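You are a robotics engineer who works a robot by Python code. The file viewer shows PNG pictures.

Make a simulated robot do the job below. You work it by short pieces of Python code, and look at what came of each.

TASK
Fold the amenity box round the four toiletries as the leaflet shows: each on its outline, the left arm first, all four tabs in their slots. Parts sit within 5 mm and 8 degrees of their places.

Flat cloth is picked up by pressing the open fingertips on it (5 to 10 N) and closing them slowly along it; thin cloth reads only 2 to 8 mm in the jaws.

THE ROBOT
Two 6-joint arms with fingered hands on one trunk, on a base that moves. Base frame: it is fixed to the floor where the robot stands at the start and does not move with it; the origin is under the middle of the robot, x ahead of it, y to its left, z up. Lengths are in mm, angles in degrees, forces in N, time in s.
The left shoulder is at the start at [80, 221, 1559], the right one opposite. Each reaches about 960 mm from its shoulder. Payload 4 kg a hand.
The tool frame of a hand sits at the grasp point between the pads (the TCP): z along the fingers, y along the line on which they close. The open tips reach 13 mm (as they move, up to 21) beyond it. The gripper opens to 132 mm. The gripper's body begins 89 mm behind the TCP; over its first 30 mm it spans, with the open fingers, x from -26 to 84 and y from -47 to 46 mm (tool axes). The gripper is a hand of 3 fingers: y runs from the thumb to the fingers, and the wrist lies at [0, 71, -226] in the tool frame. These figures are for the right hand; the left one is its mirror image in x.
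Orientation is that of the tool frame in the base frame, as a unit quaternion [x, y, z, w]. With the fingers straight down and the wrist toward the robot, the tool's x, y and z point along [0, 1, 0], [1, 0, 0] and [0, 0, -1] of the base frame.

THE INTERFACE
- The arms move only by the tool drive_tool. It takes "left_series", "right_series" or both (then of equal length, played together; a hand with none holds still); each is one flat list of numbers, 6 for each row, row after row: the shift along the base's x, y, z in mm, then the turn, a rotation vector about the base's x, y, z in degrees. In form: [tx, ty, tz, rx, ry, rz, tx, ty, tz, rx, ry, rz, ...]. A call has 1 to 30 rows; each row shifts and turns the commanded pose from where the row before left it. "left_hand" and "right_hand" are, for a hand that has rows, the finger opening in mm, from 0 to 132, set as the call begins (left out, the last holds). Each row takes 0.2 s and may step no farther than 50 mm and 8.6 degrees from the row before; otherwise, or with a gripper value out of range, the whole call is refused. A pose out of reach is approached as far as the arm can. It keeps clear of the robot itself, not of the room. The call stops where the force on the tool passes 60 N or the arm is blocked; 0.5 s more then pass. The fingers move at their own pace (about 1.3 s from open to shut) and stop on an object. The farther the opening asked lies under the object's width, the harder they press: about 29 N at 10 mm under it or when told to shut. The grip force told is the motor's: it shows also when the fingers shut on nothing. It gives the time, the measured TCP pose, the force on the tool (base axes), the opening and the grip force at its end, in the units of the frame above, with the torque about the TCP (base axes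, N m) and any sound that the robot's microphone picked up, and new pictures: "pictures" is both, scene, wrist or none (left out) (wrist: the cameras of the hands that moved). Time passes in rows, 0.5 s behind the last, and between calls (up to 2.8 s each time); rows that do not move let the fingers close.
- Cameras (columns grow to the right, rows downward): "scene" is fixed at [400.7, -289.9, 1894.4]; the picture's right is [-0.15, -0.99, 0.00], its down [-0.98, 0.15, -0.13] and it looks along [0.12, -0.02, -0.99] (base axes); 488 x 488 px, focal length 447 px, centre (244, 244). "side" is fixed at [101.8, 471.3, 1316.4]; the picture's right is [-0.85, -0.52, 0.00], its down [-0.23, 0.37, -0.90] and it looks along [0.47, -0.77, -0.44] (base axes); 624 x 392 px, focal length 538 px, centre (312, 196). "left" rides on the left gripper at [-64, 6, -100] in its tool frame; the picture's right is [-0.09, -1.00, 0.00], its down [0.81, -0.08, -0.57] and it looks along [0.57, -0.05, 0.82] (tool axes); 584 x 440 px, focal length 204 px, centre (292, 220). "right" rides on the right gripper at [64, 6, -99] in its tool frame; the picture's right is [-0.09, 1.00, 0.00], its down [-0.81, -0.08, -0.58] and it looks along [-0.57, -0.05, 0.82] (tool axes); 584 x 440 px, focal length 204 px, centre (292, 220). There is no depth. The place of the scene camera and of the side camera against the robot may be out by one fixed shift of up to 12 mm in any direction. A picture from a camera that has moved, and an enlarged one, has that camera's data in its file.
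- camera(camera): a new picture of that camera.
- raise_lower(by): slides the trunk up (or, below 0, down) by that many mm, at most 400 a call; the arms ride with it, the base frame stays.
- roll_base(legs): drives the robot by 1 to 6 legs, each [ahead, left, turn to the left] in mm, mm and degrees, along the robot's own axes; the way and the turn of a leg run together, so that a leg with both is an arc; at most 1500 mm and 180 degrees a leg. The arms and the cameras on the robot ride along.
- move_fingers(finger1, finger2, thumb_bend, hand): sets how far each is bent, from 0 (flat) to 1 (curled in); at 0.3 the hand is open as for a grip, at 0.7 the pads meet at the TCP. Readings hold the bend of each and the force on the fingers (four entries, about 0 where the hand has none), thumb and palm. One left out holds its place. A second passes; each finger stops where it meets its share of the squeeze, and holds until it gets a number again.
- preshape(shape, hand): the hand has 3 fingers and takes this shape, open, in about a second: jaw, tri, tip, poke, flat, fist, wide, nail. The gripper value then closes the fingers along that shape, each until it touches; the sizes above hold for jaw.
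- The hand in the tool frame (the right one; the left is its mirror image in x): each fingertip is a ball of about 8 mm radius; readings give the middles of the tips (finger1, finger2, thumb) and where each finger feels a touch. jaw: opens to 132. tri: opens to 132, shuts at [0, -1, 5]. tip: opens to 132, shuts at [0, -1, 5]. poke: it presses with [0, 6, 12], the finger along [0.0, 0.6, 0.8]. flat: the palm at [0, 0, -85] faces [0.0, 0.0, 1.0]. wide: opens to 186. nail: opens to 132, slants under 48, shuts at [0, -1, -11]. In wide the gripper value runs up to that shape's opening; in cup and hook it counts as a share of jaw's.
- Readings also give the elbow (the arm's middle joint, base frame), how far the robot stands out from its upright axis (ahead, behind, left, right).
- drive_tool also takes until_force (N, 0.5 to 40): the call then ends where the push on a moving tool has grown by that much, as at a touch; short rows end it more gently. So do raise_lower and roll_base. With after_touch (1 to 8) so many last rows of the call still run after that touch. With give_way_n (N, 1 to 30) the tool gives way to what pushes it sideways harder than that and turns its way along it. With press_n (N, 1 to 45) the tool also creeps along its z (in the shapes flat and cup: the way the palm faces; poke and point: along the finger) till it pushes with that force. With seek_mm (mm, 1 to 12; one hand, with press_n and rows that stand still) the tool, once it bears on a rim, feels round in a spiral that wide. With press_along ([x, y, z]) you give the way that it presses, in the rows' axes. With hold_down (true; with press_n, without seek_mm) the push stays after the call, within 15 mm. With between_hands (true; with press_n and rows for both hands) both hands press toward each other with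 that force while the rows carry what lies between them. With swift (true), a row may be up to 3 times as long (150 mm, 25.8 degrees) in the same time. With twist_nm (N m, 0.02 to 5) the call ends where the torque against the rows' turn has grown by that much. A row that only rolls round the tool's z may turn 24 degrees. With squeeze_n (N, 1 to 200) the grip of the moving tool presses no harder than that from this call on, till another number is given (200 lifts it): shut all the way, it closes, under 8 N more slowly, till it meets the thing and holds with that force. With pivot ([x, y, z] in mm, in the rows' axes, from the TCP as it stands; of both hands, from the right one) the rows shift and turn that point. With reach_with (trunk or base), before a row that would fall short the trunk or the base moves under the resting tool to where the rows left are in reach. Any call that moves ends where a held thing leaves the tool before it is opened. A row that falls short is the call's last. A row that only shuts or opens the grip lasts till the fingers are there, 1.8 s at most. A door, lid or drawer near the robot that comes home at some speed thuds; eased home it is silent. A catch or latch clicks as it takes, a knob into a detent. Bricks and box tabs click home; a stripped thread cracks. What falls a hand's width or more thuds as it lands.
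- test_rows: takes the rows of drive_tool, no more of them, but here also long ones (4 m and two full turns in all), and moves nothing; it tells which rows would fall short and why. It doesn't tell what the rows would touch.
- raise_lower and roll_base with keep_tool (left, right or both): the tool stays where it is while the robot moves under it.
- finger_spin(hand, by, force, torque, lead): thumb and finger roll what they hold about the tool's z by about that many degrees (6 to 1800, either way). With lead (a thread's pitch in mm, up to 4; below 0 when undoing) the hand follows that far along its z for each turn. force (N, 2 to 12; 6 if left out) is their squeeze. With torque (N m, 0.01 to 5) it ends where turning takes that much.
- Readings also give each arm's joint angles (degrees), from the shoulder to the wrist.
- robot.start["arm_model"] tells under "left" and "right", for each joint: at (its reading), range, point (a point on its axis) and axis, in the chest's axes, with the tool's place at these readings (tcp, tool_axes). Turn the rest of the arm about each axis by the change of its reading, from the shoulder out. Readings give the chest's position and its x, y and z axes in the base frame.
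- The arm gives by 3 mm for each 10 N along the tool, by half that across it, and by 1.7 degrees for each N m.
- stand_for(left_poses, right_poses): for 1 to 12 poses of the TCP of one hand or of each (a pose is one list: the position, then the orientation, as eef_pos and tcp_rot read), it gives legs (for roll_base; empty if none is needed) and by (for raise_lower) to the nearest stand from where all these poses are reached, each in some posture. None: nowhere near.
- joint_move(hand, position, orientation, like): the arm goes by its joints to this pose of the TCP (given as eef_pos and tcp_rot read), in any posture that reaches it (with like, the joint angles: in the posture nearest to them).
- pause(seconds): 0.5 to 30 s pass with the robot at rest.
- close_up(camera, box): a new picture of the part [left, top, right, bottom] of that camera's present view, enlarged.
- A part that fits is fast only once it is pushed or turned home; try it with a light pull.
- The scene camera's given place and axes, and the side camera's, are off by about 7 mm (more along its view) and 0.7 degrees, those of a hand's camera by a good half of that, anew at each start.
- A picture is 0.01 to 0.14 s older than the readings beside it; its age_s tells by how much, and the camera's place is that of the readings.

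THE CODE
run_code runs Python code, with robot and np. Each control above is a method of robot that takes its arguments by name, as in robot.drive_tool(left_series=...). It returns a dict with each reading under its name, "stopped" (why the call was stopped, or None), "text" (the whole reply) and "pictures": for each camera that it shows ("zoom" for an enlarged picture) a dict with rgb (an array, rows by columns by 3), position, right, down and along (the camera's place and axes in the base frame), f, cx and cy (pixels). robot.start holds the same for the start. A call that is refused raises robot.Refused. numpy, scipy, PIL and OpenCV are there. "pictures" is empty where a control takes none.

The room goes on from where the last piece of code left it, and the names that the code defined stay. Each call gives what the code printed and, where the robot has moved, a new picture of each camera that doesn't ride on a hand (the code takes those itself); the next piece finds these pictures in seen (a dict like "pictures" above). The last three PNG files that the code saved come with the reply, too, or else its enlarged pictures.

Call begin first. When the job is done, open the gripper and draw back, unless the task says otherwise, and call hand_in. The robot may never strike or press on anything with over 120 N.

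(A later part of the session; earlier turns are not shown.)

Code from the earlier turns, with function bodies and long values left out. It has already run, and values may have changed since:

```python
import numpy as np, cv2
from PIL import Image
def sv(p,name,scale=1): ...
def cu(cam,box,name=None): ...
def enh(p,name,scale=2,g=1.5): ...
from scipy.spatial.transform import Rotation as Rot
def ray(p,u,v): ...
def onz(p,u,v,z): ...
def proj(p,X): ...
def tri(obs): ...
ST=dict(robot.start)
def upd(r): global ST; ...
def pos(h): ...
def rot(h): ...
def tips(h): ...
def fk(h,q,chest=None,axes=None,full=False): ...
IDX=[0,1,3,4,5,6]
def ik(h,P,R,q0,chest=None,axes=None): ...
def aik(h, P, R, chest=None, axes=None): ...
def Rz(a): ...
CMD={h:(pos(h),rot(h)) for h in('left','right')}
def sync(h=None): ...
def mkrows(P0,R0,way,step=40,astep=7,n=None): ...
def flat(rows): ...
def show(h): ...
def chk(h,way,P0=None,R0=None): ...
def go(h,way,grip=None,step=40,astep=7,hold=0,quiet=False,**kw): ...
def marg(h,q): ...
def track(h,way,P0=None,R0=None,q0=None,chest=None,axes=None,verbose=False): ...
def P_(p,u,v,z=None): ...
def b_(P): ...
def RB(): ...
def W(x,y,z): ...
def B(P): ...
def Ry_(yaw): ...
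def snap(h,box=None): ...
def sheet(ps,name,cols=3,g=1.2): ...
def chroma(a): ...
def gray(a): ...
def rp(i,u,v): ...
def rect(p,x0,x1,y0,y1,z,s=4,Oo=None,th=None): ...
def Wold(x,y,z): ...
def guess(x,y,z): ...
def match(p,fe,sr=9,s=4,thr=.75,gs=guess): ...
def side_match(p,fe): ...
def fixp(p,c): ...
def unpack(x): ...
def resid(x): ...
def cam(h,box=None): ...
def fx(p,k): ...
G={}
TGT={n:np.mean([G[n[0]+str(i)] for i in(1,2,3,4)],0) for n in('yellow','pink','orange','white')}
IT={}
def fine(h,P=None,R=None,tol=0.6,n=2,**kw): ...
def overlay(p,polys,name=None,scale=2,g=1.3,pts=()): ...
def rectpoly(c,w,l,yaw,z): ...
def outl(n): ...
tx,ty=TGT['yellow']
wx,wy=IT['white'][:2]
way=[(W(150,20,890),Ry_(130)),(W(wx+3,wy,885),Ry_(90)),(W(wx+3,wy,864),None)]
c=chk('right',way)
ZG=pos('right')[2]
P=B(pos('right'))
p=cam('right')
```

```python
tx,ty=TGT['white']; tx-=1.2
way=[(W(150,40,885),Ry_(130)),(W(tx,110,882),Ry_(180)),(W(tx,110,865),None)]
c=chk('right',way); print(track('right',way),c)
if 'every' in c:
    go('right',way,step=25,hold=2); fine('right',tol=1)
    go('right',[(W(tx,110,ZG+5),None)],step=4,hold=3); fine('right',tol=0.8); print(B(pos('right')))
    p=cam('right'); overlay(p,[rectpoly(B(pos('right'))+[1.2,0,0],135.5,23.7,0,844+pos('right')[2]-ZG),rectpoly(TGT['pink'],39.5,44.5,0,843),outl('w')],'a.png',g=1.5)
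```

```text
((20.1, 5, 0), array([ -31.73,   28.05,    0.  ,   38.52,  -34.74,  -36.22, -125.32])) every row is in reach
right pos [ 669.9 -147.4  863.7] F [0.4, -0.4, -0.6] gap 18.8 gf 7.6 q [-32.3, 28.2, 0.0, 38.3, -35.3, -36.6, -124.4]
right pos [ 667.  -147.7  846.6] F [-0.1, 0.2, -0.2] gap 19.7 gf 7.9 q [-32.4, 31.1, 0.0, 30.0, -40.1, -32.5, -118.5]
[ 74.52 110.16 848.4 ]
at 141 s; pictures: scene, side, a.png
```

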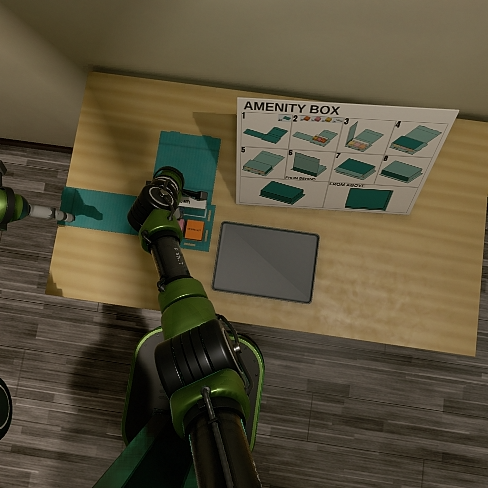

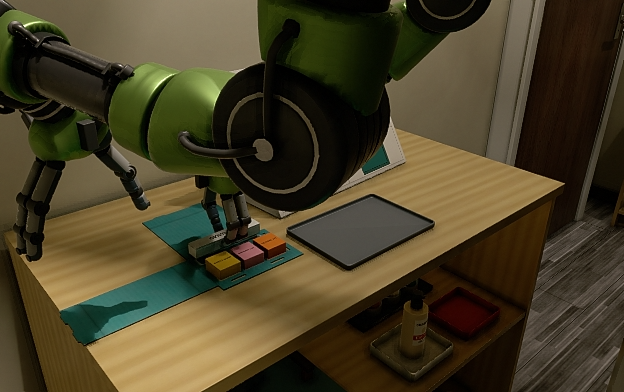

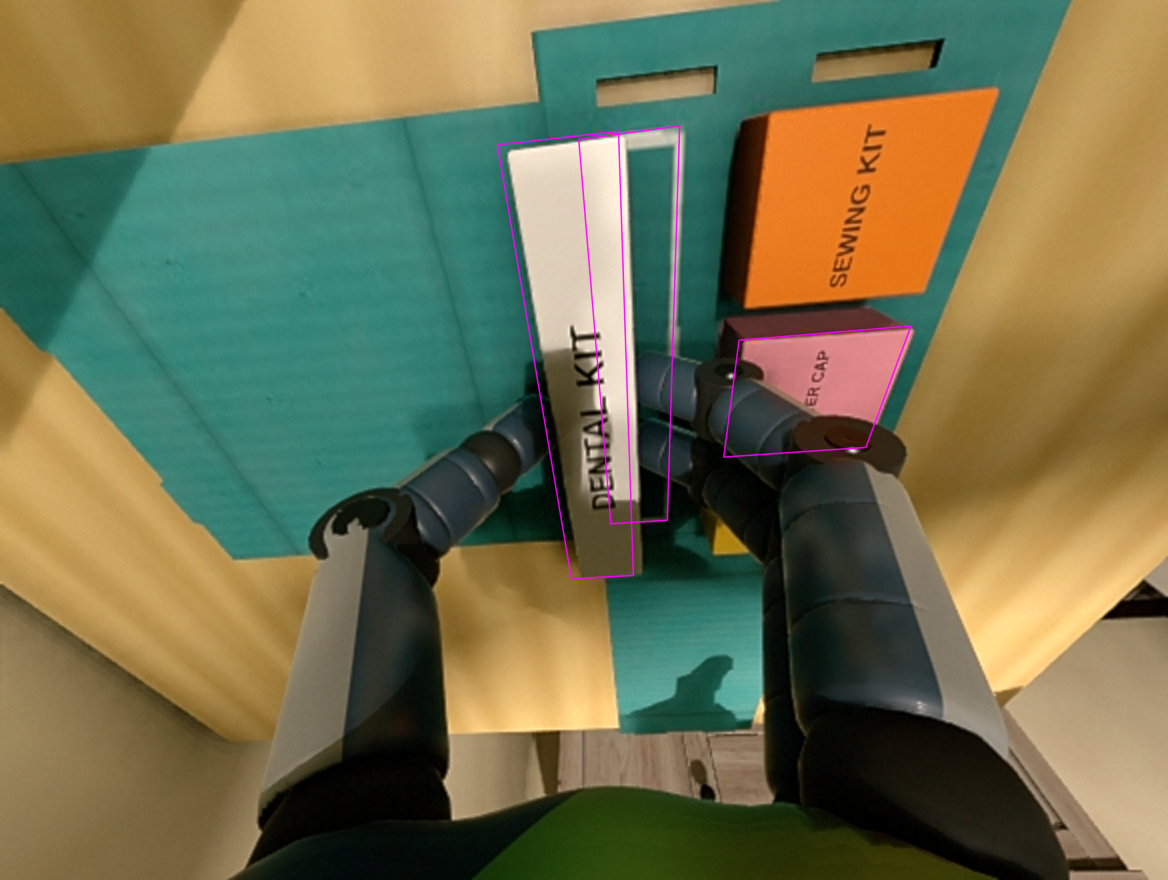

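```python
go('right',[(W(tx+0.4,110,836),None)],step=1.2,until_force=2.5); print(B(pos('right')))
go('right',[],grip=29,hold=4)
P=B(pos('right'))
go('right',[(W(P[0],P[1],885),None)],step=8,hold=1)
go('right',[(W(300,-40,920),Ry_(130))])
def scene_rect(z,x0=-20,x1=185,y0=-15,y1=135,s=5,name='a.png',polys=(),g=1.4):
    uv=proj(fx(robot.start['pictures']['scene'],'scene'),np.array([W(x,y,z) for x in(x0,x1) for y in(y0,y1)]))
    lo=uv.min(0)-2;hi=uv.max(0)+2;c=(lo+hi)/2;h=max(hi-lo)/2
    p=cam('scene',[int(c[0]-h),int(c[1]-h),int(c[0]+h)+1,int(c[1]+h)+1])
    a=np.clip(rect(p,x0,x1,y0,y1,z,s)*float(g),0,255).astype(np.uint8); raw=a.copy()
    for poly in polys:
        q=np.array([[(u[0]-x0)*s,(y1-u[1])*s] for u in poly]); cv2.polylines(a,[np.round(q*16).astype(np.int32)],True,(255,0,255),1,cv2.LINE_AA,4)
    if name: Image.fromarray(a).save(name)
    return raw,p
OUT=[[G[n+str(i)] for i in(1,2,3,4)] for n in 'ypow']
_=scene_rect(843,polys=OUT)
```

```text
["stopped in row 10 (right hand): the force on the tool changed by as much as was asked; the commanded pose now lies on the row's line, as far along as the tool got"]
STOPPED stopped in row 10 (right hand): the force on the tool changed by as much as was asked; the commanded pose now lies on the row's line, as far along as the tool got
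right pos [ 669.2 -147.5  841. ] F [-1.0, -0.2, 1.4] gap 20.6 gf 8.6 q [-32.3, 34.0, 0.0, 23.0, -45.0, -29.1, -113.5]
[ 74.85 110.79 841.  ]
right pos [ 668.7 -147.4  840.5] F [0.4, 0.3, -0.4] gap 28.4 gf 0.0 q [-32.4, 34.0, 0.0, 22.9, -45.2, -29.0, -113.2]
right pos [ 665.7 -149.4  884.8] F [0.7, 0.1, -0.4] gap 28.4 gf 0.1 q [-32.3, 24.4, 0.0, 48.3, -31.2, -41.4, -130.2]
right pos [ 457.8 -320.1  919.4] F [-0.5, -0.4, -0.5] gap 28.4 gf 0.1 q [-18.0, -8.9, 0.0, 96.5, -37.8, -74.2, -105.9]
at 150 s; pictures: scene, side, a.png
```

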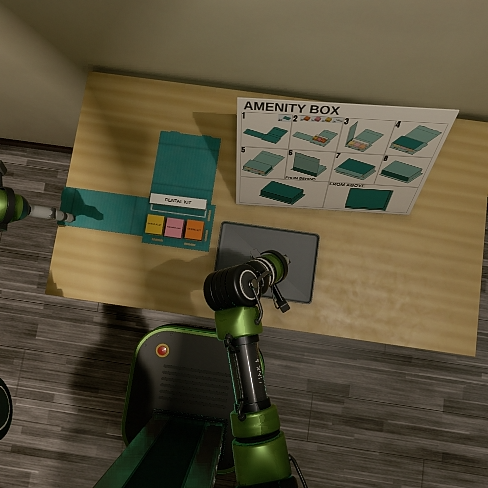

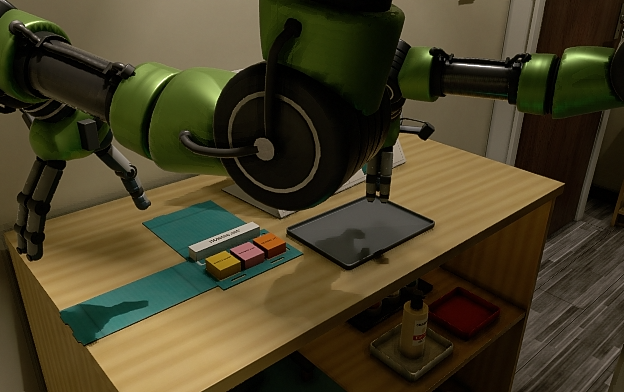

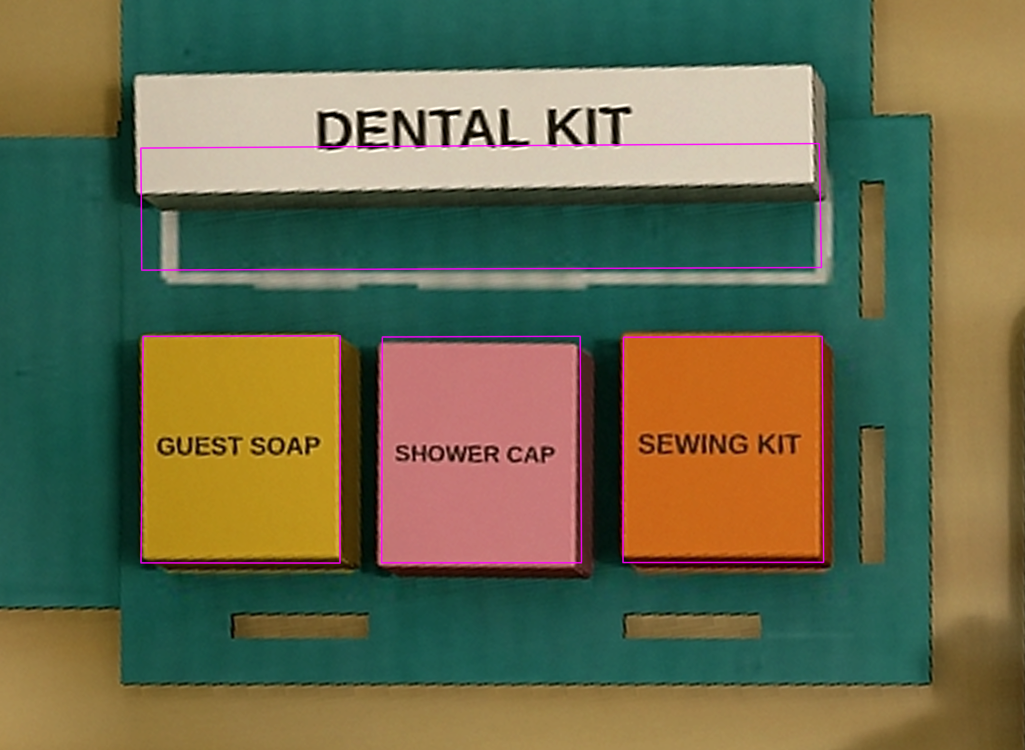

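```python
r=upd(robot.raise_lower(by=-50,keep_tool='both')); sync()
way=[(W(150,60,895),Ry_(110)),(W(76,145,880),Ry_(82.8)),(W(76,145,846),None)]
c=chk('right',way); print(track('right',way),c)
if 'every' in c:
    go('right',way,grip=80,hold=2); fine('right',tol=1)
    go('right',[(W(76,143,840),None)],step=3,hold=2); fine('right',tol=1)
    T=np.array([B(t) for t in tips('right')]); print(T)
    dy=T[[0,2],1].mean()-116.5
    P=B(CMD['right'][0]); go('right',[(W(P[0],P[1]-dy,P[2]),None)],step=2,hold=2,until_force=5)
    T=np.array([B(t) for t in tips('right')]); print(T)
    p=cam('right'); overlay(p,[rectpoly(TGT['white'],135.5,23.7,0,843),rectpoly(TGT['pink'],39.5,44.5,0,843)],'a.png',g=1.5)
```

```text
((-1, 'reach', 11), array([-31.57,  37.27,   0.  ,  35.64, -35.48, -92.05, -59.93])) right hand would fall short: row 2, 3 (row 2: the arm is stretched; short by 43.0 mm and 10.0 degrees; the last pose is in reach with the trunk moved by -150.0 mm; with reach_with the robot looks for a place from which the rows are in reach)
at 151 s; pictures: scene, side
```

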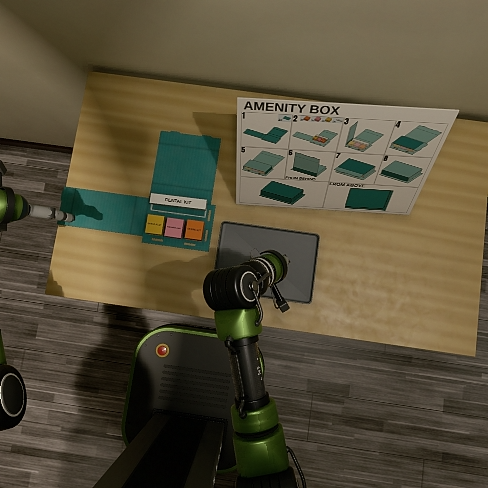

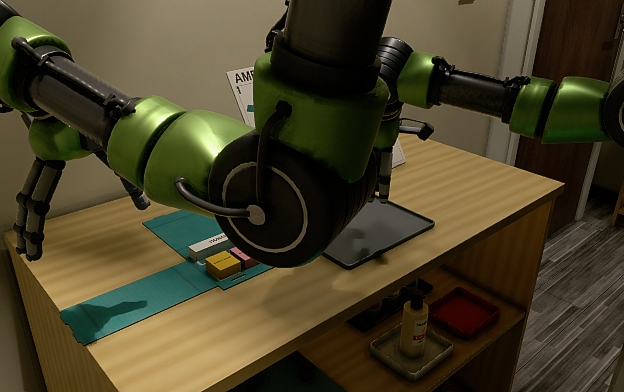

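```python
print(B(pos('left')),B(pos('right')))
r=upd(robot.raise_lower(by=-70,keep_tool='right')); sync(); print(r['stopped'],ST['chest position'],B(pos('left')))
way=[(W(150,60,895),Ry_(110)),(W(76,145,880),Ry_(82.8)),(W(76,145,846),None)]
c=chk('right',way); print(track('right',way),c)
if 'every' in c:
    go('right',way,grip=80,hold=2); fine('right',tol=1)
    go('right',[(W(76,143,840),None)],step=3,hold=2); fine('right',tol=1)
    T=np.array([B(t) for t in tips('right')]); print(T)
    dy=T[[0,2],1].mean()-116.5
    P=B(CMD['right'][0]); go('right',[(W(P[0],P[1]-dy,P[2]),None)],step=2,hold=2,until_force=5)
    T=np.array([B(t) for t in tips('right')]); print(T)
    p=cam('right'); overlay(p,[rectpoly(TGT['white'],135.5,23.7,0,843),rectpoly(TGT['pink'],39.5,44.5,0,843)],'a.png',g=1.5)
```

```text
[-181.31   -0.19 1008.6 ] [300.88 -41.96 919.7 ]
None [100.2, -30.3, 1455.5] [-180.82   -0.46  937.  ]
((-1, 'reach', 13), array([ -31.78,   45.49,    0.  ,   31.72,  -32.52, -100.64,  -54.89])) right hand would fall short: row 2, 3 (row 2: the arm is stretched; short by 11.0 mm and 2.0 degrees; the last pose is in reach with the trunk moved by -100.0 mm; with reach_with the robot looks for a place from which the rows are in reach)
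at 153 s; pictures: scene, side
```

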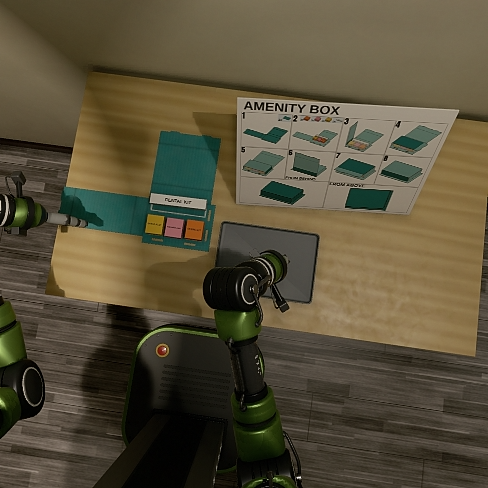

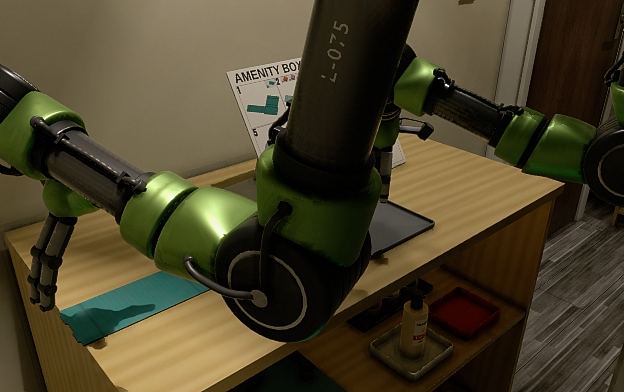

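```python
way=[(W(-220,40,980),Ry_(135))]; print(chk('left',way)); go('left',way)
r=upd(robot.raise_lower(by=-38,keep_tool='right')); sync(); print(r['stopped'],ST['chest position'],B(pos('left')))
way=[(W(100,100,885),Ry_(115)),(W(76,143,868),Ry_(82.8)),(W(76,143,848),None)]
c=chk('right',way); print(track('right',way),c)
if 'every' in c:
    go('right',way,grip=80,hold=2); fine('right',tol=1)
    go('right',[(W(76,141,840),None)],step=3,hold=2); fine('right',tol=1)
    T=np.array([B(t) for t in tips('right')]); print(T)
    dy=T[[0,2],1].mean()-116.5
    P=B(CMD['right'][0]); go('right',[(W(P[0],P[1]-dy,P[2]),None)],step=2,hold=2,until_force=5)
    T=np.array([B(t) for t in tips('right')]); print(T)
    p=cam('right'); overlay(p,[rectpoly(TGT['white'],135.5,23.7,0,843),rectpoly(TGT['pink'],39.5,44.5,0,843)],'a.png',g=1.5)
```

```text
every row is in reach
left pos [687.3 155.  979.9] F [-0.5, 0.2, -0.7] gap 131.9 gf 0.1 q [24.6, 8.7, 0.0, 107.4, 37.3, -97.7, 121.6]
None [100.3, -28.9, 1418.4] [-219.71   39.51  942.7 ]
((-1, 'reach', 17), array([ -31.72,   52.46,    0.  ,   22.13,  -30.47, -100.67,  -49.73])) right hand would fall short: row 3 (row 3: the arm is stretched; short by 15.0 mm and 0.0 degrees; the last pose is in reach with the trunk moved by -50.0 mm; with reach_with the robot looks for a place from which the rows are in reach)
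at 156 s; pictures: scene, side
```

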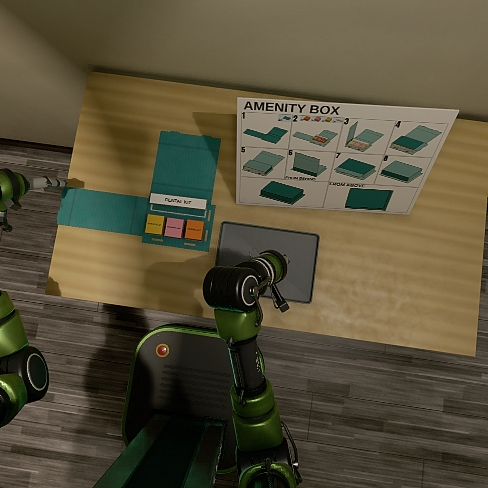

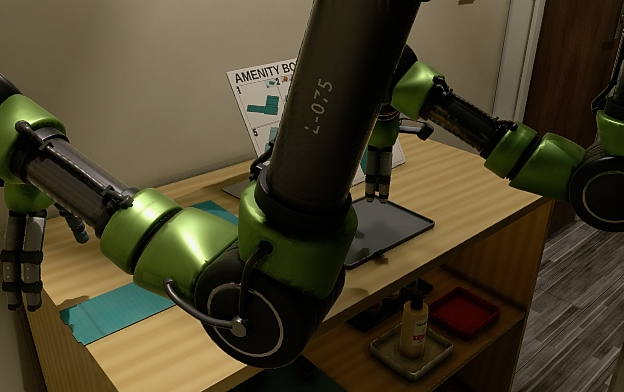

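```python
way=[(W(-50,120,910),Ry_(110)),(W(76,145,880),Ry_(82.8)),(W(76,145,848),None)]
c=chk('left',way+[(W(76,120,840),None)]); print(track('left',way),c)
if 'every' in c:
    go('left',way,grip=80,hold=2); fine('left',tol=1)
    p=cam('left'); overlay(p,[rectpoly((75,109.1),135.5,23.7,0.6,843),rectpoly(TGT['pink'],39.5,44.5,0,843)],'a.png',g=1.5,pts=tips('left'))
    T=np.array([B(t) for t in tips('left')]); print(T)
```

```text
((18.1, 5, 0), array([-10.75,  28.62,   0.  ,  62.02,  39.82, -88.28,  93.14])) every row is in reach
left pos [ 702.7 -159.9  849.6] F [0.0, 1.0, 0.4] gap 80.8 gf 0.0 q [-10.5, 28.3, 0.0, 62.9, 40.0, -88.7, 93.2]
[[ 29.65 161.42 841.77]
 [ 26.17 138.87 842.2 ]
 [123.66 137.77 844.02]]
at 160 s; pictures: scene, side, a.png
```

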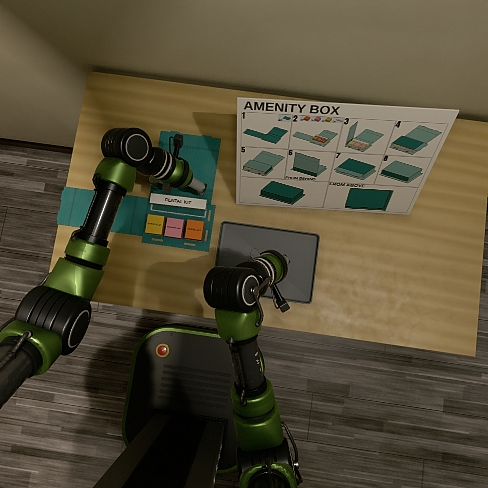

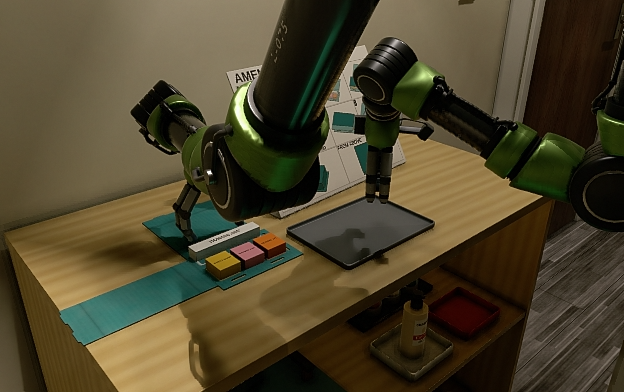

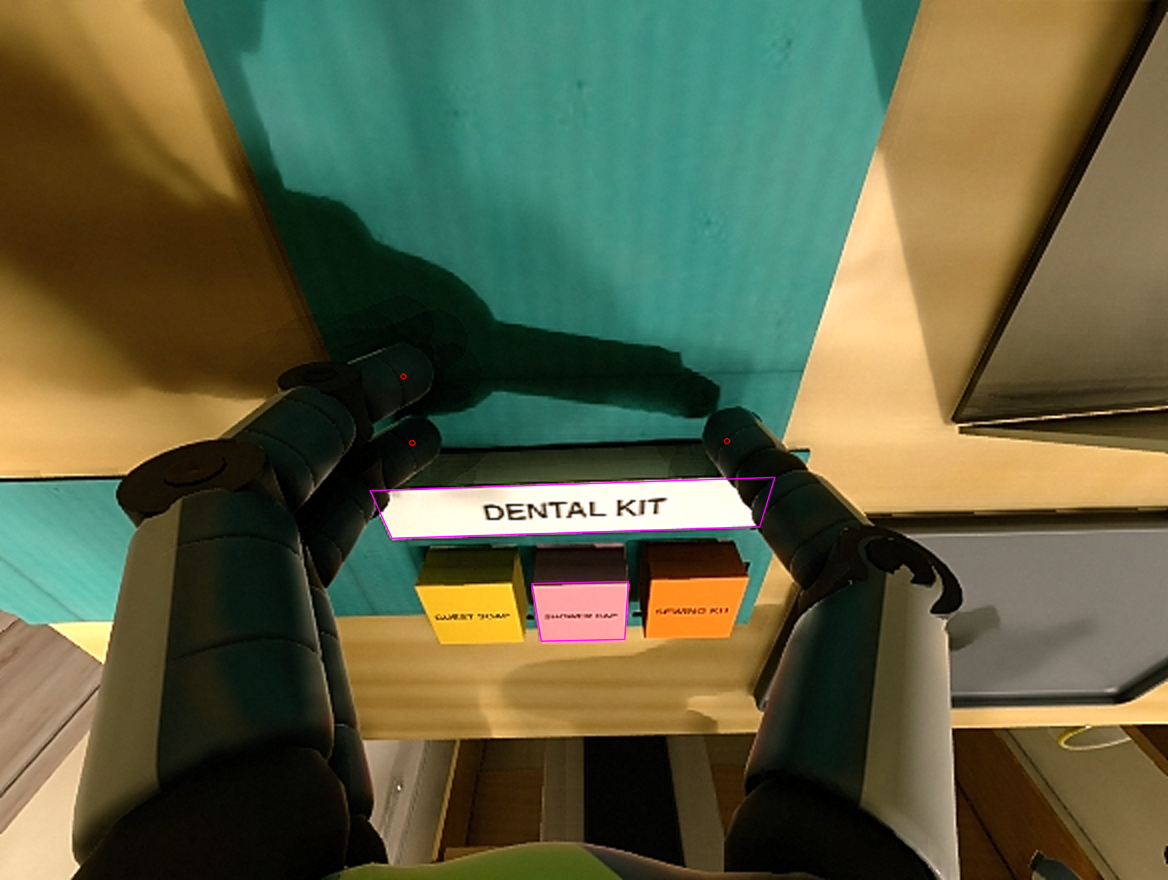

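```python
go('left',[(W(76,142,841),Ry_(83.3))],step=3,hold=2)
T=np.array([B(t) for t in tips('left')]); print(T)
dy=T[[1,2],1].mean()-116.5
P=B(CMD['left'][0]); go('left',[(W(P[0]+0.7,P[1]-dy,P[2]),None)],step=2,hold=2)
T=np.array([B(t) for t in tips('left')]); print(T)
_=scene_rect(843,polys=OUT)
p=cam('left'); overlay(p,[rectpoly(TGT['white'],135.5,23.7,0,843),rectpoly(TGT['pink'],39.5,44.5,0,843)],'b.png',g=1.5)
```

```text
left pos [ 698.3 -157.7  840.4] F [-0.5, 0.1, 0.2] gap 80.8 gf 0.0 q [-10.5, 27.3, 0.0, 63.0, 39.9, -87.6, 92.9]
[[ 30.98 158.56 833.97]
 [ 27.6  136.   834.29]
 [125.11 135.31 835.66]]
left pos [ 679.3 -151.6  840.5] F [1.2, 0.7, -1.1] gap 80.9 gf 0.0 q [-11.0, 23.7, 0.0, 68.6, 39.8, -88.9, 94.5]
[[ 30.64 138.61 833.98]
 [ 27.26 116.05 834.29]
 [124.76 115.36 835.86]]
at 163 s; pictures: scene, side, a.png, b.png
```

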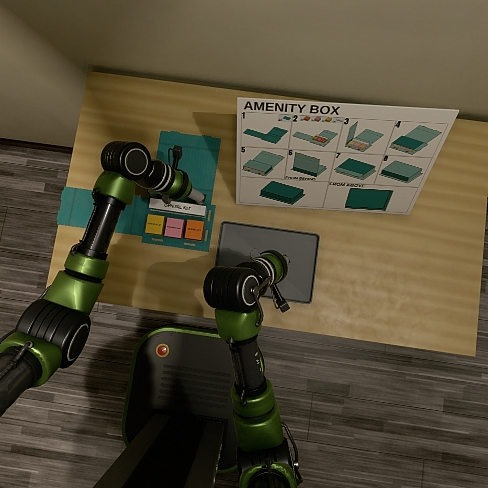

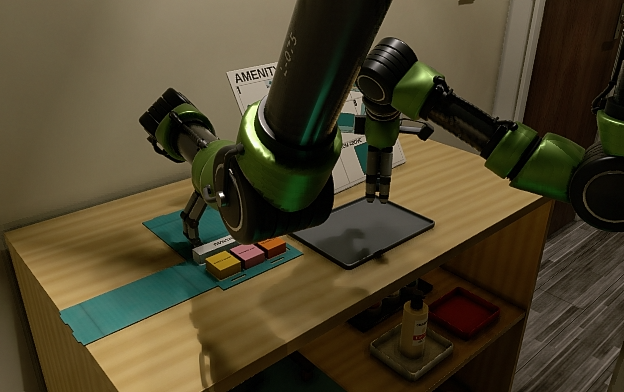

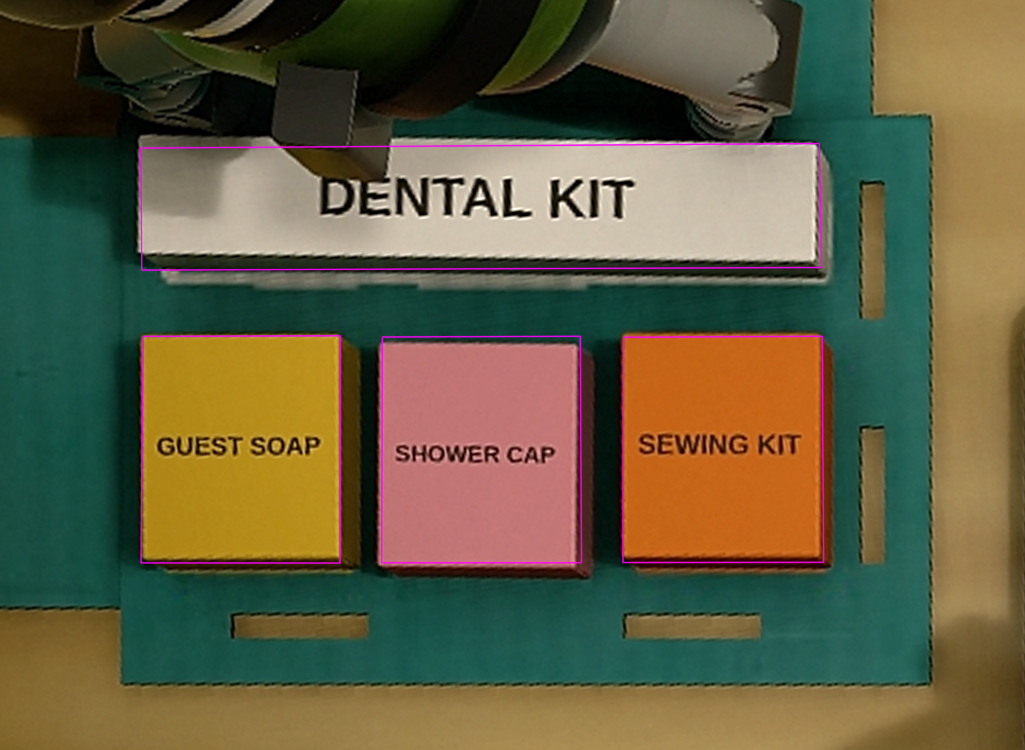

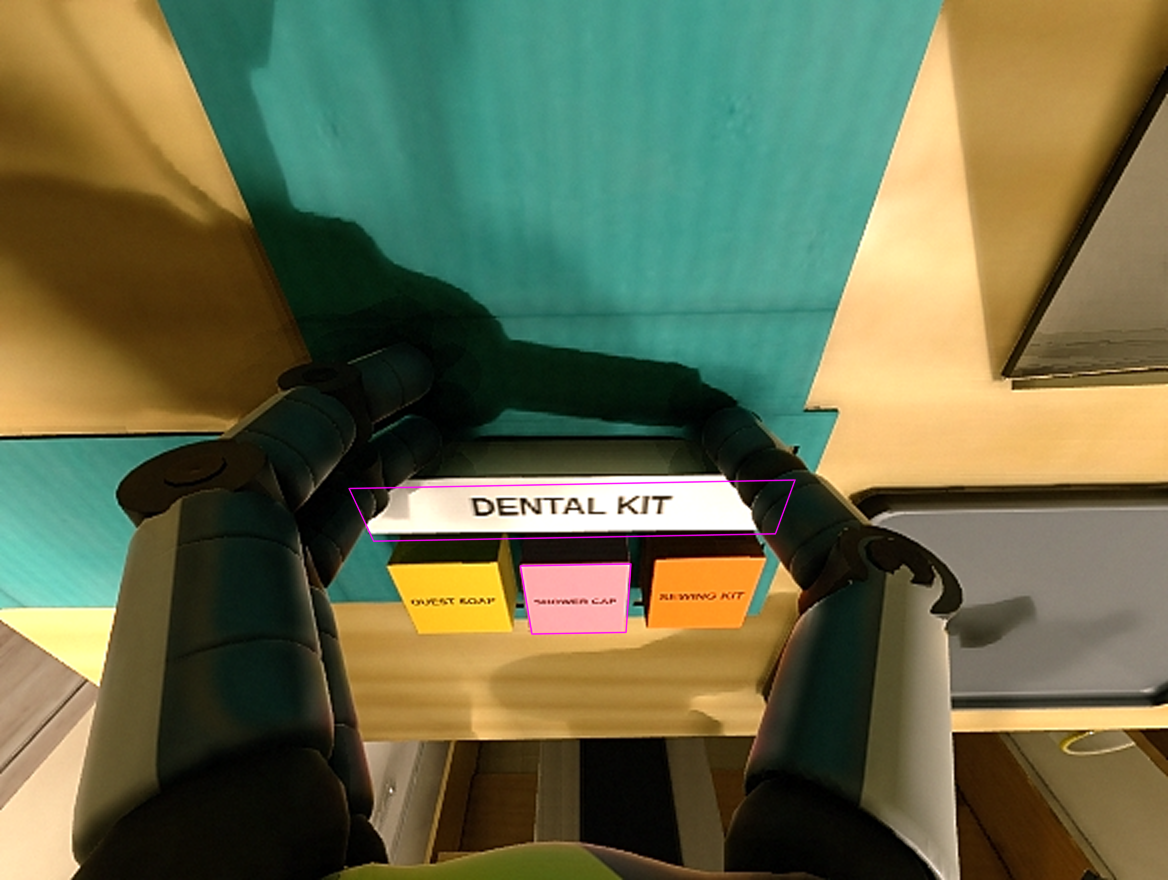

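```python
P=B(CMD['left'][0]); go('left',[(W(P[0],P[1]-1.6,P[2]),Ry_(84.3))],step=1,hold=2)
go('left',[(W(P[0],P[1]+12,P[2]+3),None),(W(P[0],P[1]+12,890),None)],step=10)
go('left',[(W(-150,100,930),Ry_(110))])
_=scene_rect(843,polys=OUT)
```

```text
left pos [ 677.9 -149.9  840.3] F [-0.2, 0.2, 0.0] gap 80.9 gf 0.0 q [-11.0, 23.1, 0.0, 69.6, 39.7, -88.6, 95.7]
left pos [ 690.2 -155.8  888.4] F [-0.4, 0.2, 0.4] gap 80.9 gf 0.0 q [-10.8, 25.4, 0.0, 74.0, 39.8, -93.8, 99.8]
left pos [724.8  73.  928.5] F [0.4, -0.7, 0.3] gap 81.0 gf 0.1 q [14.7, 17.3, 0.0, 93.0, 40.8, -102.1, 106.8]
at 168 s; pictures: scene, side, a.png
```

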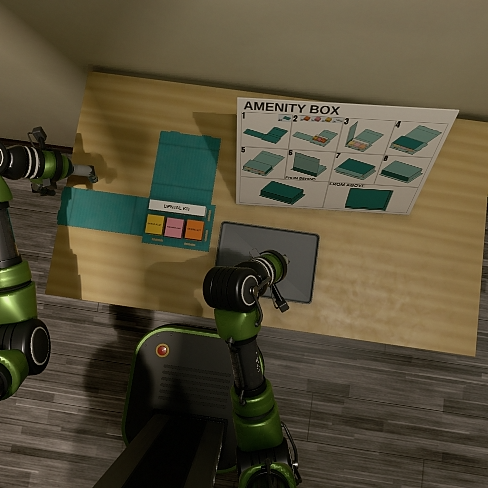

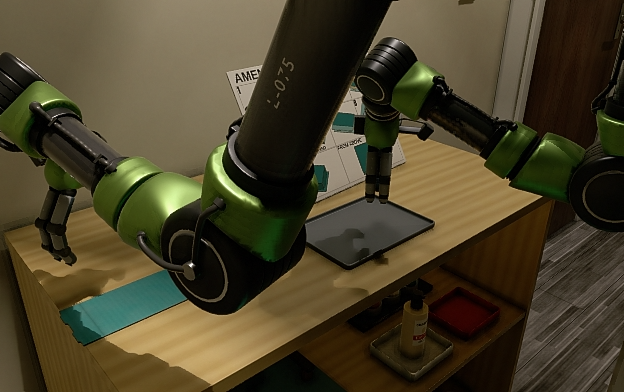

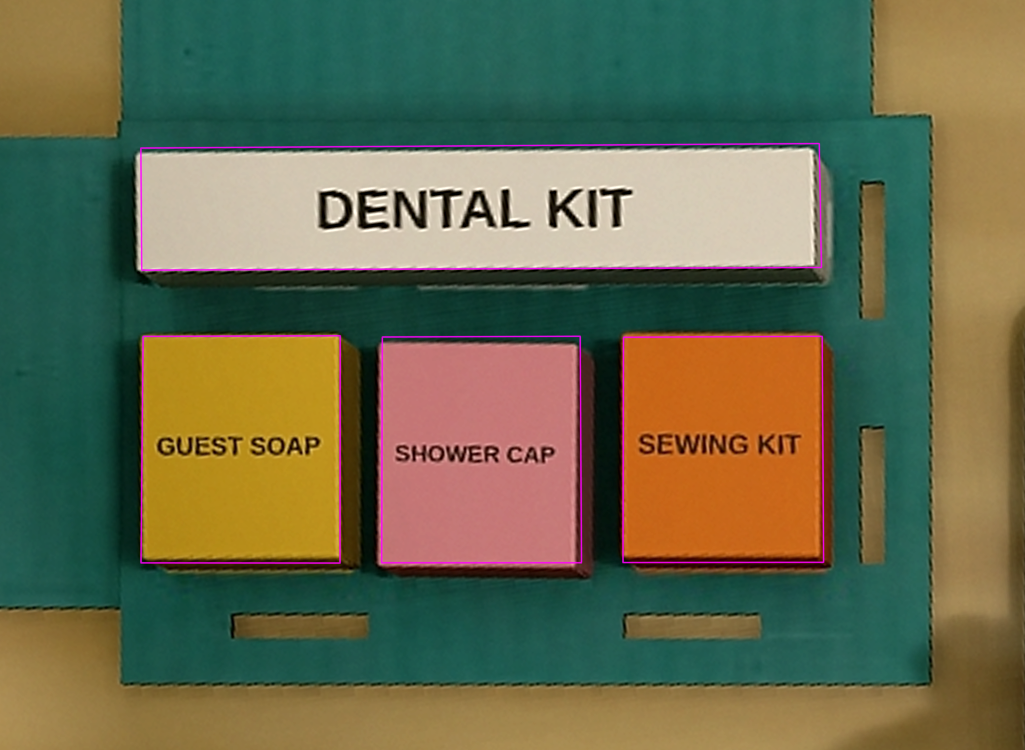

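```python
def Rt(z,y):
    z=np.array(z,float);z/=np.linalg.norm(z); y=np.array(y,float); y-=z*(y@z); y/=np.linalg.norm(y)
    return RB()*Rot.from_matrix(np.c_[np.cross(y,z),y,z])
def Rtau(t,s=-1): return Rt([np.sin(np.radians(t)),0,-np.cos(np.radians(t))],[0,s,0])
ch=np.array(ST['chest position']); print(B(ch))
keys=[((-225,63,805),90),((-225,63,805),70),((-165,63,915),90),((-100,63,985),90),((0,63,1010),90),((0,63,965),90),((55,63,950),60),((95,63,910),30),((110,63,856),0)]
for s in(-1,1):
  for cz in (1450,1400,1330,1250):
    print('side',s,'chest',cz)
    for P,t in keys:
        o=aik('left',W(*P),Rtau(t,s),chest=[ch[0],ch[1],cz])
        print('   ',P,t,[(np.round(q[IDX]).astype(int).tolist(),int(m)) for q,m in o])
print(ST['left_joint angles'])
```

```text
[ 126.58 -468.44 1418.7 ]
side -1 chest 1450
    (-225, 63, 805) 90 []
    (-225, 63, 805) 70 []
    (-165, 63, 915) 90 []
    (-100, 63, 985) 90 [([31, 13, 65, -88, 81, -12], 34), ([31, 13, 65, 92, -81, 168], 4)]
    (0, 63, 1010) 90 [([18, 5, 80, -88, 69, -6], 46), ([18, 5, 80, 92, -69, 174], -2)]
    (0, 63, 965) 90 [([18, 7, 70, -85, 69, -15], 45), ([18, 7, 70, 95, -69, 165], 6)]
    (55, 63, 950) 60 [([6, 1, 93, -120, 58, 1], 43), ([6, 1, 93, 60, -58, -179], -7)]
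    (95, 63, 910) 30 [([-12, 2, 99, -163, 56, 19], 1), ([-12, 2, 99, 17, -56, -161], 10)]
    (110, 63, 856) 0 [([-28, 8, 87, 160, 61, 32], 4), ([-28, 8, 87, -20, -61, -148], 24)]
side -1 chest 1400
    (-225, 63, 805) 90 []
    (-225, 63, 805) 70 []
    (-165, 63, 915) 90 [([37, 22, 48, -89, 87, -20], 27), ([37, 22, 48, 91, -87, 160], 11)]
    (-100, 63, 985) 90 [([31, 11, 77, -90, 81, -3], 34), ([31, 11, 77, 90, -81, 177], -5)]
    (0, 63, 1010) 90 [([18, 4, 90, -91, 69, 4], 46), ([18, 4, 90, 89, -69, -176], -4)]
    (0, 63, 965) 90 [([18, 5, 81, -88, 69, -5], 46), ([18, 5, 81, 92, -69, 175], -3)]
    (55, 63, 950) 60 [([6, 1, 101, -124, 62, 9], 39), ([6, 1, 101, 56, -62, -171], 0)]
    (95, 63, 910) 30 [([-12, 3, 106, -164, 64, 22], 0), ([-12, 3, 106, 16, -64, -158], 13)]
    (110, 63, 856) 0 [([-28, 9, 95, 161, 69, 29], 3), ([-28, 9, 95, -19, -69, -151], 21)]
side -1 chest 1330
    (-225, 63, 805) 90 []
    (-225, 63, 805) 70 [([41, 25, 50, -105, 86, -27], 29), ([41, 25, 50, 75, -86, 153], 19)]
    (-165, 63, 915) 90 [([37, 17, 68, -90, 87, -5], 27), ([37, 17, 68, 90, -87, 175], -2)]
    (-100, 63, 985) 90 [([31, 10, 89, -92, 81, 9], 34), ([31, 10, 89, 88, -81, -171], 1)]
    (0, 63, 1010) 90 [([18, 4, 101, -96, 69, 16], 45), ([18, 4, 101, 84, -69, -164], 7)]
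    (0, 63, 965) 90 [([18, 4, 94, -93, 69, 8], 46), ([18, 4, 94, 87, -69, -172], 0)]
    (55, 63, 950) 60 [([6, 3, 111, -128, 69, 19], 35), ([6, 3, 111, 52, -69, -161], 10)]
    (95, 63, 910) 30 [([-12, 6, 115, -165, 75, 25], -1), ([-12, 6, 115, 15, -75, -155], 16)]
    (110, 63, 856) 0 [([-28, 11, 104, 162, 79, 26], 2), ([-28, 11, 104, -18, -79, -154], 17)]
side -1 chest 1250
    (-225, 63, 805) 90 [([43, 27, 48, -91, 92, -15], 22), ([43, 27, 48, 89, -92, 165], 7)]
    (-225, 63, 805) 70 [([41, 21, 70, -105, 90, -12], 25), ([41, 21, 70, 75, -90, 168], 4)]
    (-165, 63, 915) 90 [([37, 16, 83, -91, 87, 9], 27), ([37, 16, 83, 89, -87, -171], 0)]
    (-100, 63, 985) 90 [([31, 12, 100, -94, 81, 22], 33), ([31, 12, 100, 86, -81, -158], 14)]
    (0, 63, 1010) 90 [([18, 7, 111, -101, 71, 30], 36), ([18, 7, 111, 79, -71, -150], 21)]
    (0, 63, 965) 90 [([18, 5, 105, -98, 70, 22], 41), ([18, 5, 105, 82, -70, -158], 14)]
    (55, 63, 950) 60 [([6, 8, 119, -132, 78, 30], 27), ([6, 8, 119, 48, -78, -150], 21)]
    (95, 63, 910) 30 [([-12, 13, 121, -166, 88, 28], -1), ([-12, 13, 121, 14, -88, -152], 20)]
    (110, 63, 856) 0 [([-28, 17, 111, 162, 91, 22], 1), ([-28, 17, 111, -18, -91, -158], 13)]
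side 1 chest 1450
    (-225, 63, 805) 90 []
    (-225, 63, 805) 70 []
    (-165, 63, 915) 90 []
    (-100, 63, 985) 90 []
    (0, 63, 1010) 90 [([14, 31, 41, -112, 140, 152], -25), ([14, 31, 41, 68, -140, -28], -25)]
    (0, 63, 965) 90 []
    (55, 63, 950) 60 [([5, 24, 62, -125, 132, 172], -16), ([5, 24, 62, 55, -132, -8], -16)]
    (95, 63, 910) 30 [([-9, 24, 69, -143, 128, -169], -13), ([-9, 24, 69, 37, -128, 11], -13)]
    (110, 63, 856) 0 [([-21, 31, 53, -164, 122, -155], -6), ([-21, 31, 53, 16, -122, 25], -6)]
side 1 chest 1400
    (-225, 63, 805) 90 []
    (-225, 63, 805) 70 []
    (-165, 63, 915) 90 []
    (-100, 63, 985) 90 [([23, 38, 34, -122, 148, 144], -33), ([23, 38, 34, 58, -148, -36], -33)]
    (0, 63, 1010) 90 [([14, 27, 57, -98, 143, 170], -28), ([14, 27, 57, 82, -143, -10], -28)]
    (0, 63, 965) 90 [([14, 31, 43, -111, 141, 154], -25), ([14, 31, 43, 69, -141, -26], -25)]
    (55, 63, 950) 60 [([5, 23, 72, -118, 137, -177], -21), ([5, 23, 72, 62, -137, 3], -21)]
    (95, 63, 910) 30 [([-9, 24, 77, -139, 134, -162], -19), ([-9, 24, 77, 41, -134, 18], -19)]
    (110, 63, 856) 0 [([-21, 30, 64, -162, 131, -151], -15), ([-21, 30, 64, 18, -131, 29], -15)]
side 1 chest 1330
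    (-225, 63, 805) 90 []
    (-225, 63, 805) 70 []
    (-165, 63, 915) 90 []
    (-100, 63, 985) 90 [([23, 32, 56, -94, 153, 176], -38), ([23, 32, 56, 86, -153, -4], -38)]
    (0, 63, 1010) 90 [([14, 26, 71, -81, 143, -169], -28), ([14, 26, 71, 99, -143, 11], -28)]
    (0, 63, 965) 90 [([14, 26, 62, -92, 144, 178], -28), ([14, 26, 62, 88, -144, -2], -28)]
    (55, 63, 950) 60 [([5, 24, 82, -106, 141, -161], -25), ([5, 24, 82, 74, -141, 19], -25)]
    (95, 63, 910) 30 [([-9, 26, 86, -130, 142, -150], -26), ([-9, 26, 86, 50, -142, 30], -26)]
    (110, 63, 856) 0 [([-21, 31, 74, -158, 141, -146], -26), ([-21, 31, 74, 22, -141, 34], -26)]
side 1 chest 1250
    (-225, 63, 805) 90 []
    (-225, 63, 805) 70 []
    (-165, 63, 915) 90 [([29, 39, 46, -103, 159, 166], -43), ([29, 39, 46, 77, -159, -14], -43)]
    (-100, 63, 985) 90 [([23, 32, 70, -68, 151, -155], -36), ([23, 32, 70, 112, -151, 25], -36)]
    (0, 63, 1010) 90 [([14, 27, 82, -66, 140, -150], -24), ([14, 27, 82, 114, -140, 30], -24)]
    (0, 63, 965) 90 [([14, 26, 76, -74, 142, -160], -27), ([14, 26, 76, 106, -142, 20], -27)]
    (55, 63, 950) 60 [([5, 28, 90, -91, 143, -143], -27), ([5, 28, 90, 89, -143, 37], -27)]
    (95, 63, 910) 30 [([-9, 31, 92, -116, 148, -134], -33), ([-9, 31, 92, 64, -148, 46], -33)]
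    (110, 63, 856) 0 [([-21, 34, 82, -151, 152, -137], -36), ([-21, 34, 82, 29, -152, 43], -36)]
[14.7, 17.3, 0.0, 93.0, 40.8, -102.1, 106.8]
at 168 s; pictures: none, as the robot has not moved
```

```python
ps=[]
def ft(h): return np.array(ST[h+'_fingertips']).tolist()
for sh,gs in (('nail',(48,30,0)),('tip',(100,40)),('poke',(None,)),('wide',(170,))):
    upd(robot.preshape(shape=sh,hand='right'))
    for g in gs:
        if g is not None: go('right',[],grip=g,hold=7,quiet=True,squeeze_n=8)
        print(sh,g,ST['right_finger_gap'],ST['right_bend'],ft('right')); ps.append(cam('right'))
upd(robot.preshape(shape='jaw',hand='right'))
for b in (0,0.15,0.3,0.45,0.6,0.7,0.8,0.9,1.0):
    upd(robot.move_fingers(finger1=b,finger2=b,thumb_bend=0,hand='right')); print(b,ST['right_bend'],ft('right'))
    if b in(0,0.8): ps.append(cam('right'))
upd(robot.move_fingers(finger1=0,finger2=0,hand='right'))
for b in (0.15,0.3,0.45,0.6,0.7,0.8,0.9,1.0):
    upd(robot.move_fingers(thumb_bend=b,hand='right')); print(b,ST['right_bend'],ft('right'))
upd(robot.preshape(shape='jaw',hand='right'))
sheet(ps,'a.png',g=1.6)
```

```text
nail 48 48.1 [0.59, 0.59, 0.48] [[11.6, 32.6, -10.9], [-11.9, 31.5, -11.1], [-0.4, -33.7, -12.4]]
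nail 30 30.6 [0.66, 0.66, 0.48] [[11.9, 23.4, -11.3], [-12.5, 23.5, -10.8], [-0.2, -24.3, -12.3]]
nail 0 0.0 [0.76, 0.76, 0.62] [[12.0, 5.0, -12.6], [-11.9, 4.2, -11.1], [0.0, -2.3, -12.9]]
tip 100 100.6 [0.4, 0.4, 0.39] [[12.2, 57.7, 5.2], [-12.4, 58.2, 5.3], [1.1, -60.4, 3.5]]
tip 40 41.0 [0.58, 0.58, 0.58] [[12.5, 27.5, 4.8], [-12.3, 27.4, 5.0], [-0.2, -29.1, 3.9]]
poke None 0.1 [0.74, 0.75, 0.72] [[12.2, 14.5, -20.2], [-11.7, 12.5, -20.9], [-0.4, 26.5, -12.2]]
wide 170 172.3 [0.11, 0.12, 0.31] [[11.8, 93.2, -6.3], [-12.2, 92.8, -7.2], [-0.7, -93.6, -9.2]]
0 [0.07, 0.08, 0.09] [[12.2, 97.5, -8.3], [-11.8, 95.4, -6.9], [0.4, -100.7, -10.3]]
0.15 [0.14, 0.14, 0.06] [[12.0, 90.0, -2.1], [-12.3, 90.4, -3.0], [0.2, -104.9, -14.4]]
0.3 [0.29, 0.3, 0.06] [[10.8, 74.8, 5.3], [-11.5, 74.3, 5.2], [0.2, -104.9, -14.4]]
0.45 [0.34, 0.36, 0.06] [[12.8, 65.8, 6.6], [-11.9, 63.5, 5.9], [0.2, -104.9, -14.4]]
0.6 [0.49, 0.51, 0.06] [[11.8, 41.9, 9.2], [-11.8, 38.4, 8.2], [0.2, -104.9, -14.4]]
0.7 [0.63, 0.64, 0.06] [[12.7, 18.2, 6.5], [-11.9, 17.4, 7.5], [0.2, -104.9, -14.4]]
0.8 [0.77, 0.77, 0.06] [[11.9, -4.3, -2.3], [-12.3, -3.4, -3.4], [0.2, -104.9, -14.4]]
0.9 [0.84, 0.84, 0.06] [[11.9, -13.1, -13.1], [-12.3, -14.3, -12.5], [0.2, -104.9, -14.4]]
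1.0 [0.92, 0.92, 0.06] [[11.6, -22.7, -26.2], [-12.1, -22.3, -27.3], [0.2, -104.9, -14.4]]
0.15 [0.66, 0.66, 0.17] [[12.2, 15.9, 1.1], [-12.6, 17.2, 2.1], [0.2, -90.5, -4.5]]
0.3 [0.48, 0.47, 0.29] [[11.8, 44.8, 5.9], [-11.6, 46.1, 5.8], [0.3, -74.8, 4.0]]
0.45 [0.31, 0.3, 0.34] [[12.0, 74.0, 0.9], [-11.9, 75.0, 1.5], [0.9, -66.8, 5.1]]
0.6 [0.19, 0.17, 0.6] [[12.2, 86.4, -2.9], [-12.1, 87.6, -3.8], [0.3, -31.1, 5.3]]
0.7 [0.12, 0.04, 0.7] [[11.2, 93.3, -6.4], [-12.3, 100.1, -10.4], [0.5, -9.7, 5.4]]
0.8 [0.0, 0.0, 0.79] [[11.6, 103.1, -12.8], [-12.8, 103.5, -13.7], [0.3, 5.1, -3.2]]
0.9 [0.0, 0.0, 0.9] [[11.4, 107.0, -15.9], [-12.8, 103.5, -13.7], [0.0, 16.5, -13.0]]
1.0 [0.0, 0.0, 1.0] [[11.4, 107.0, -15.9], [-12.8, 103.5, -13.7], [0.0, 25.1, -25.6]]
at 213 s; pictures: scene, side, a.png
```

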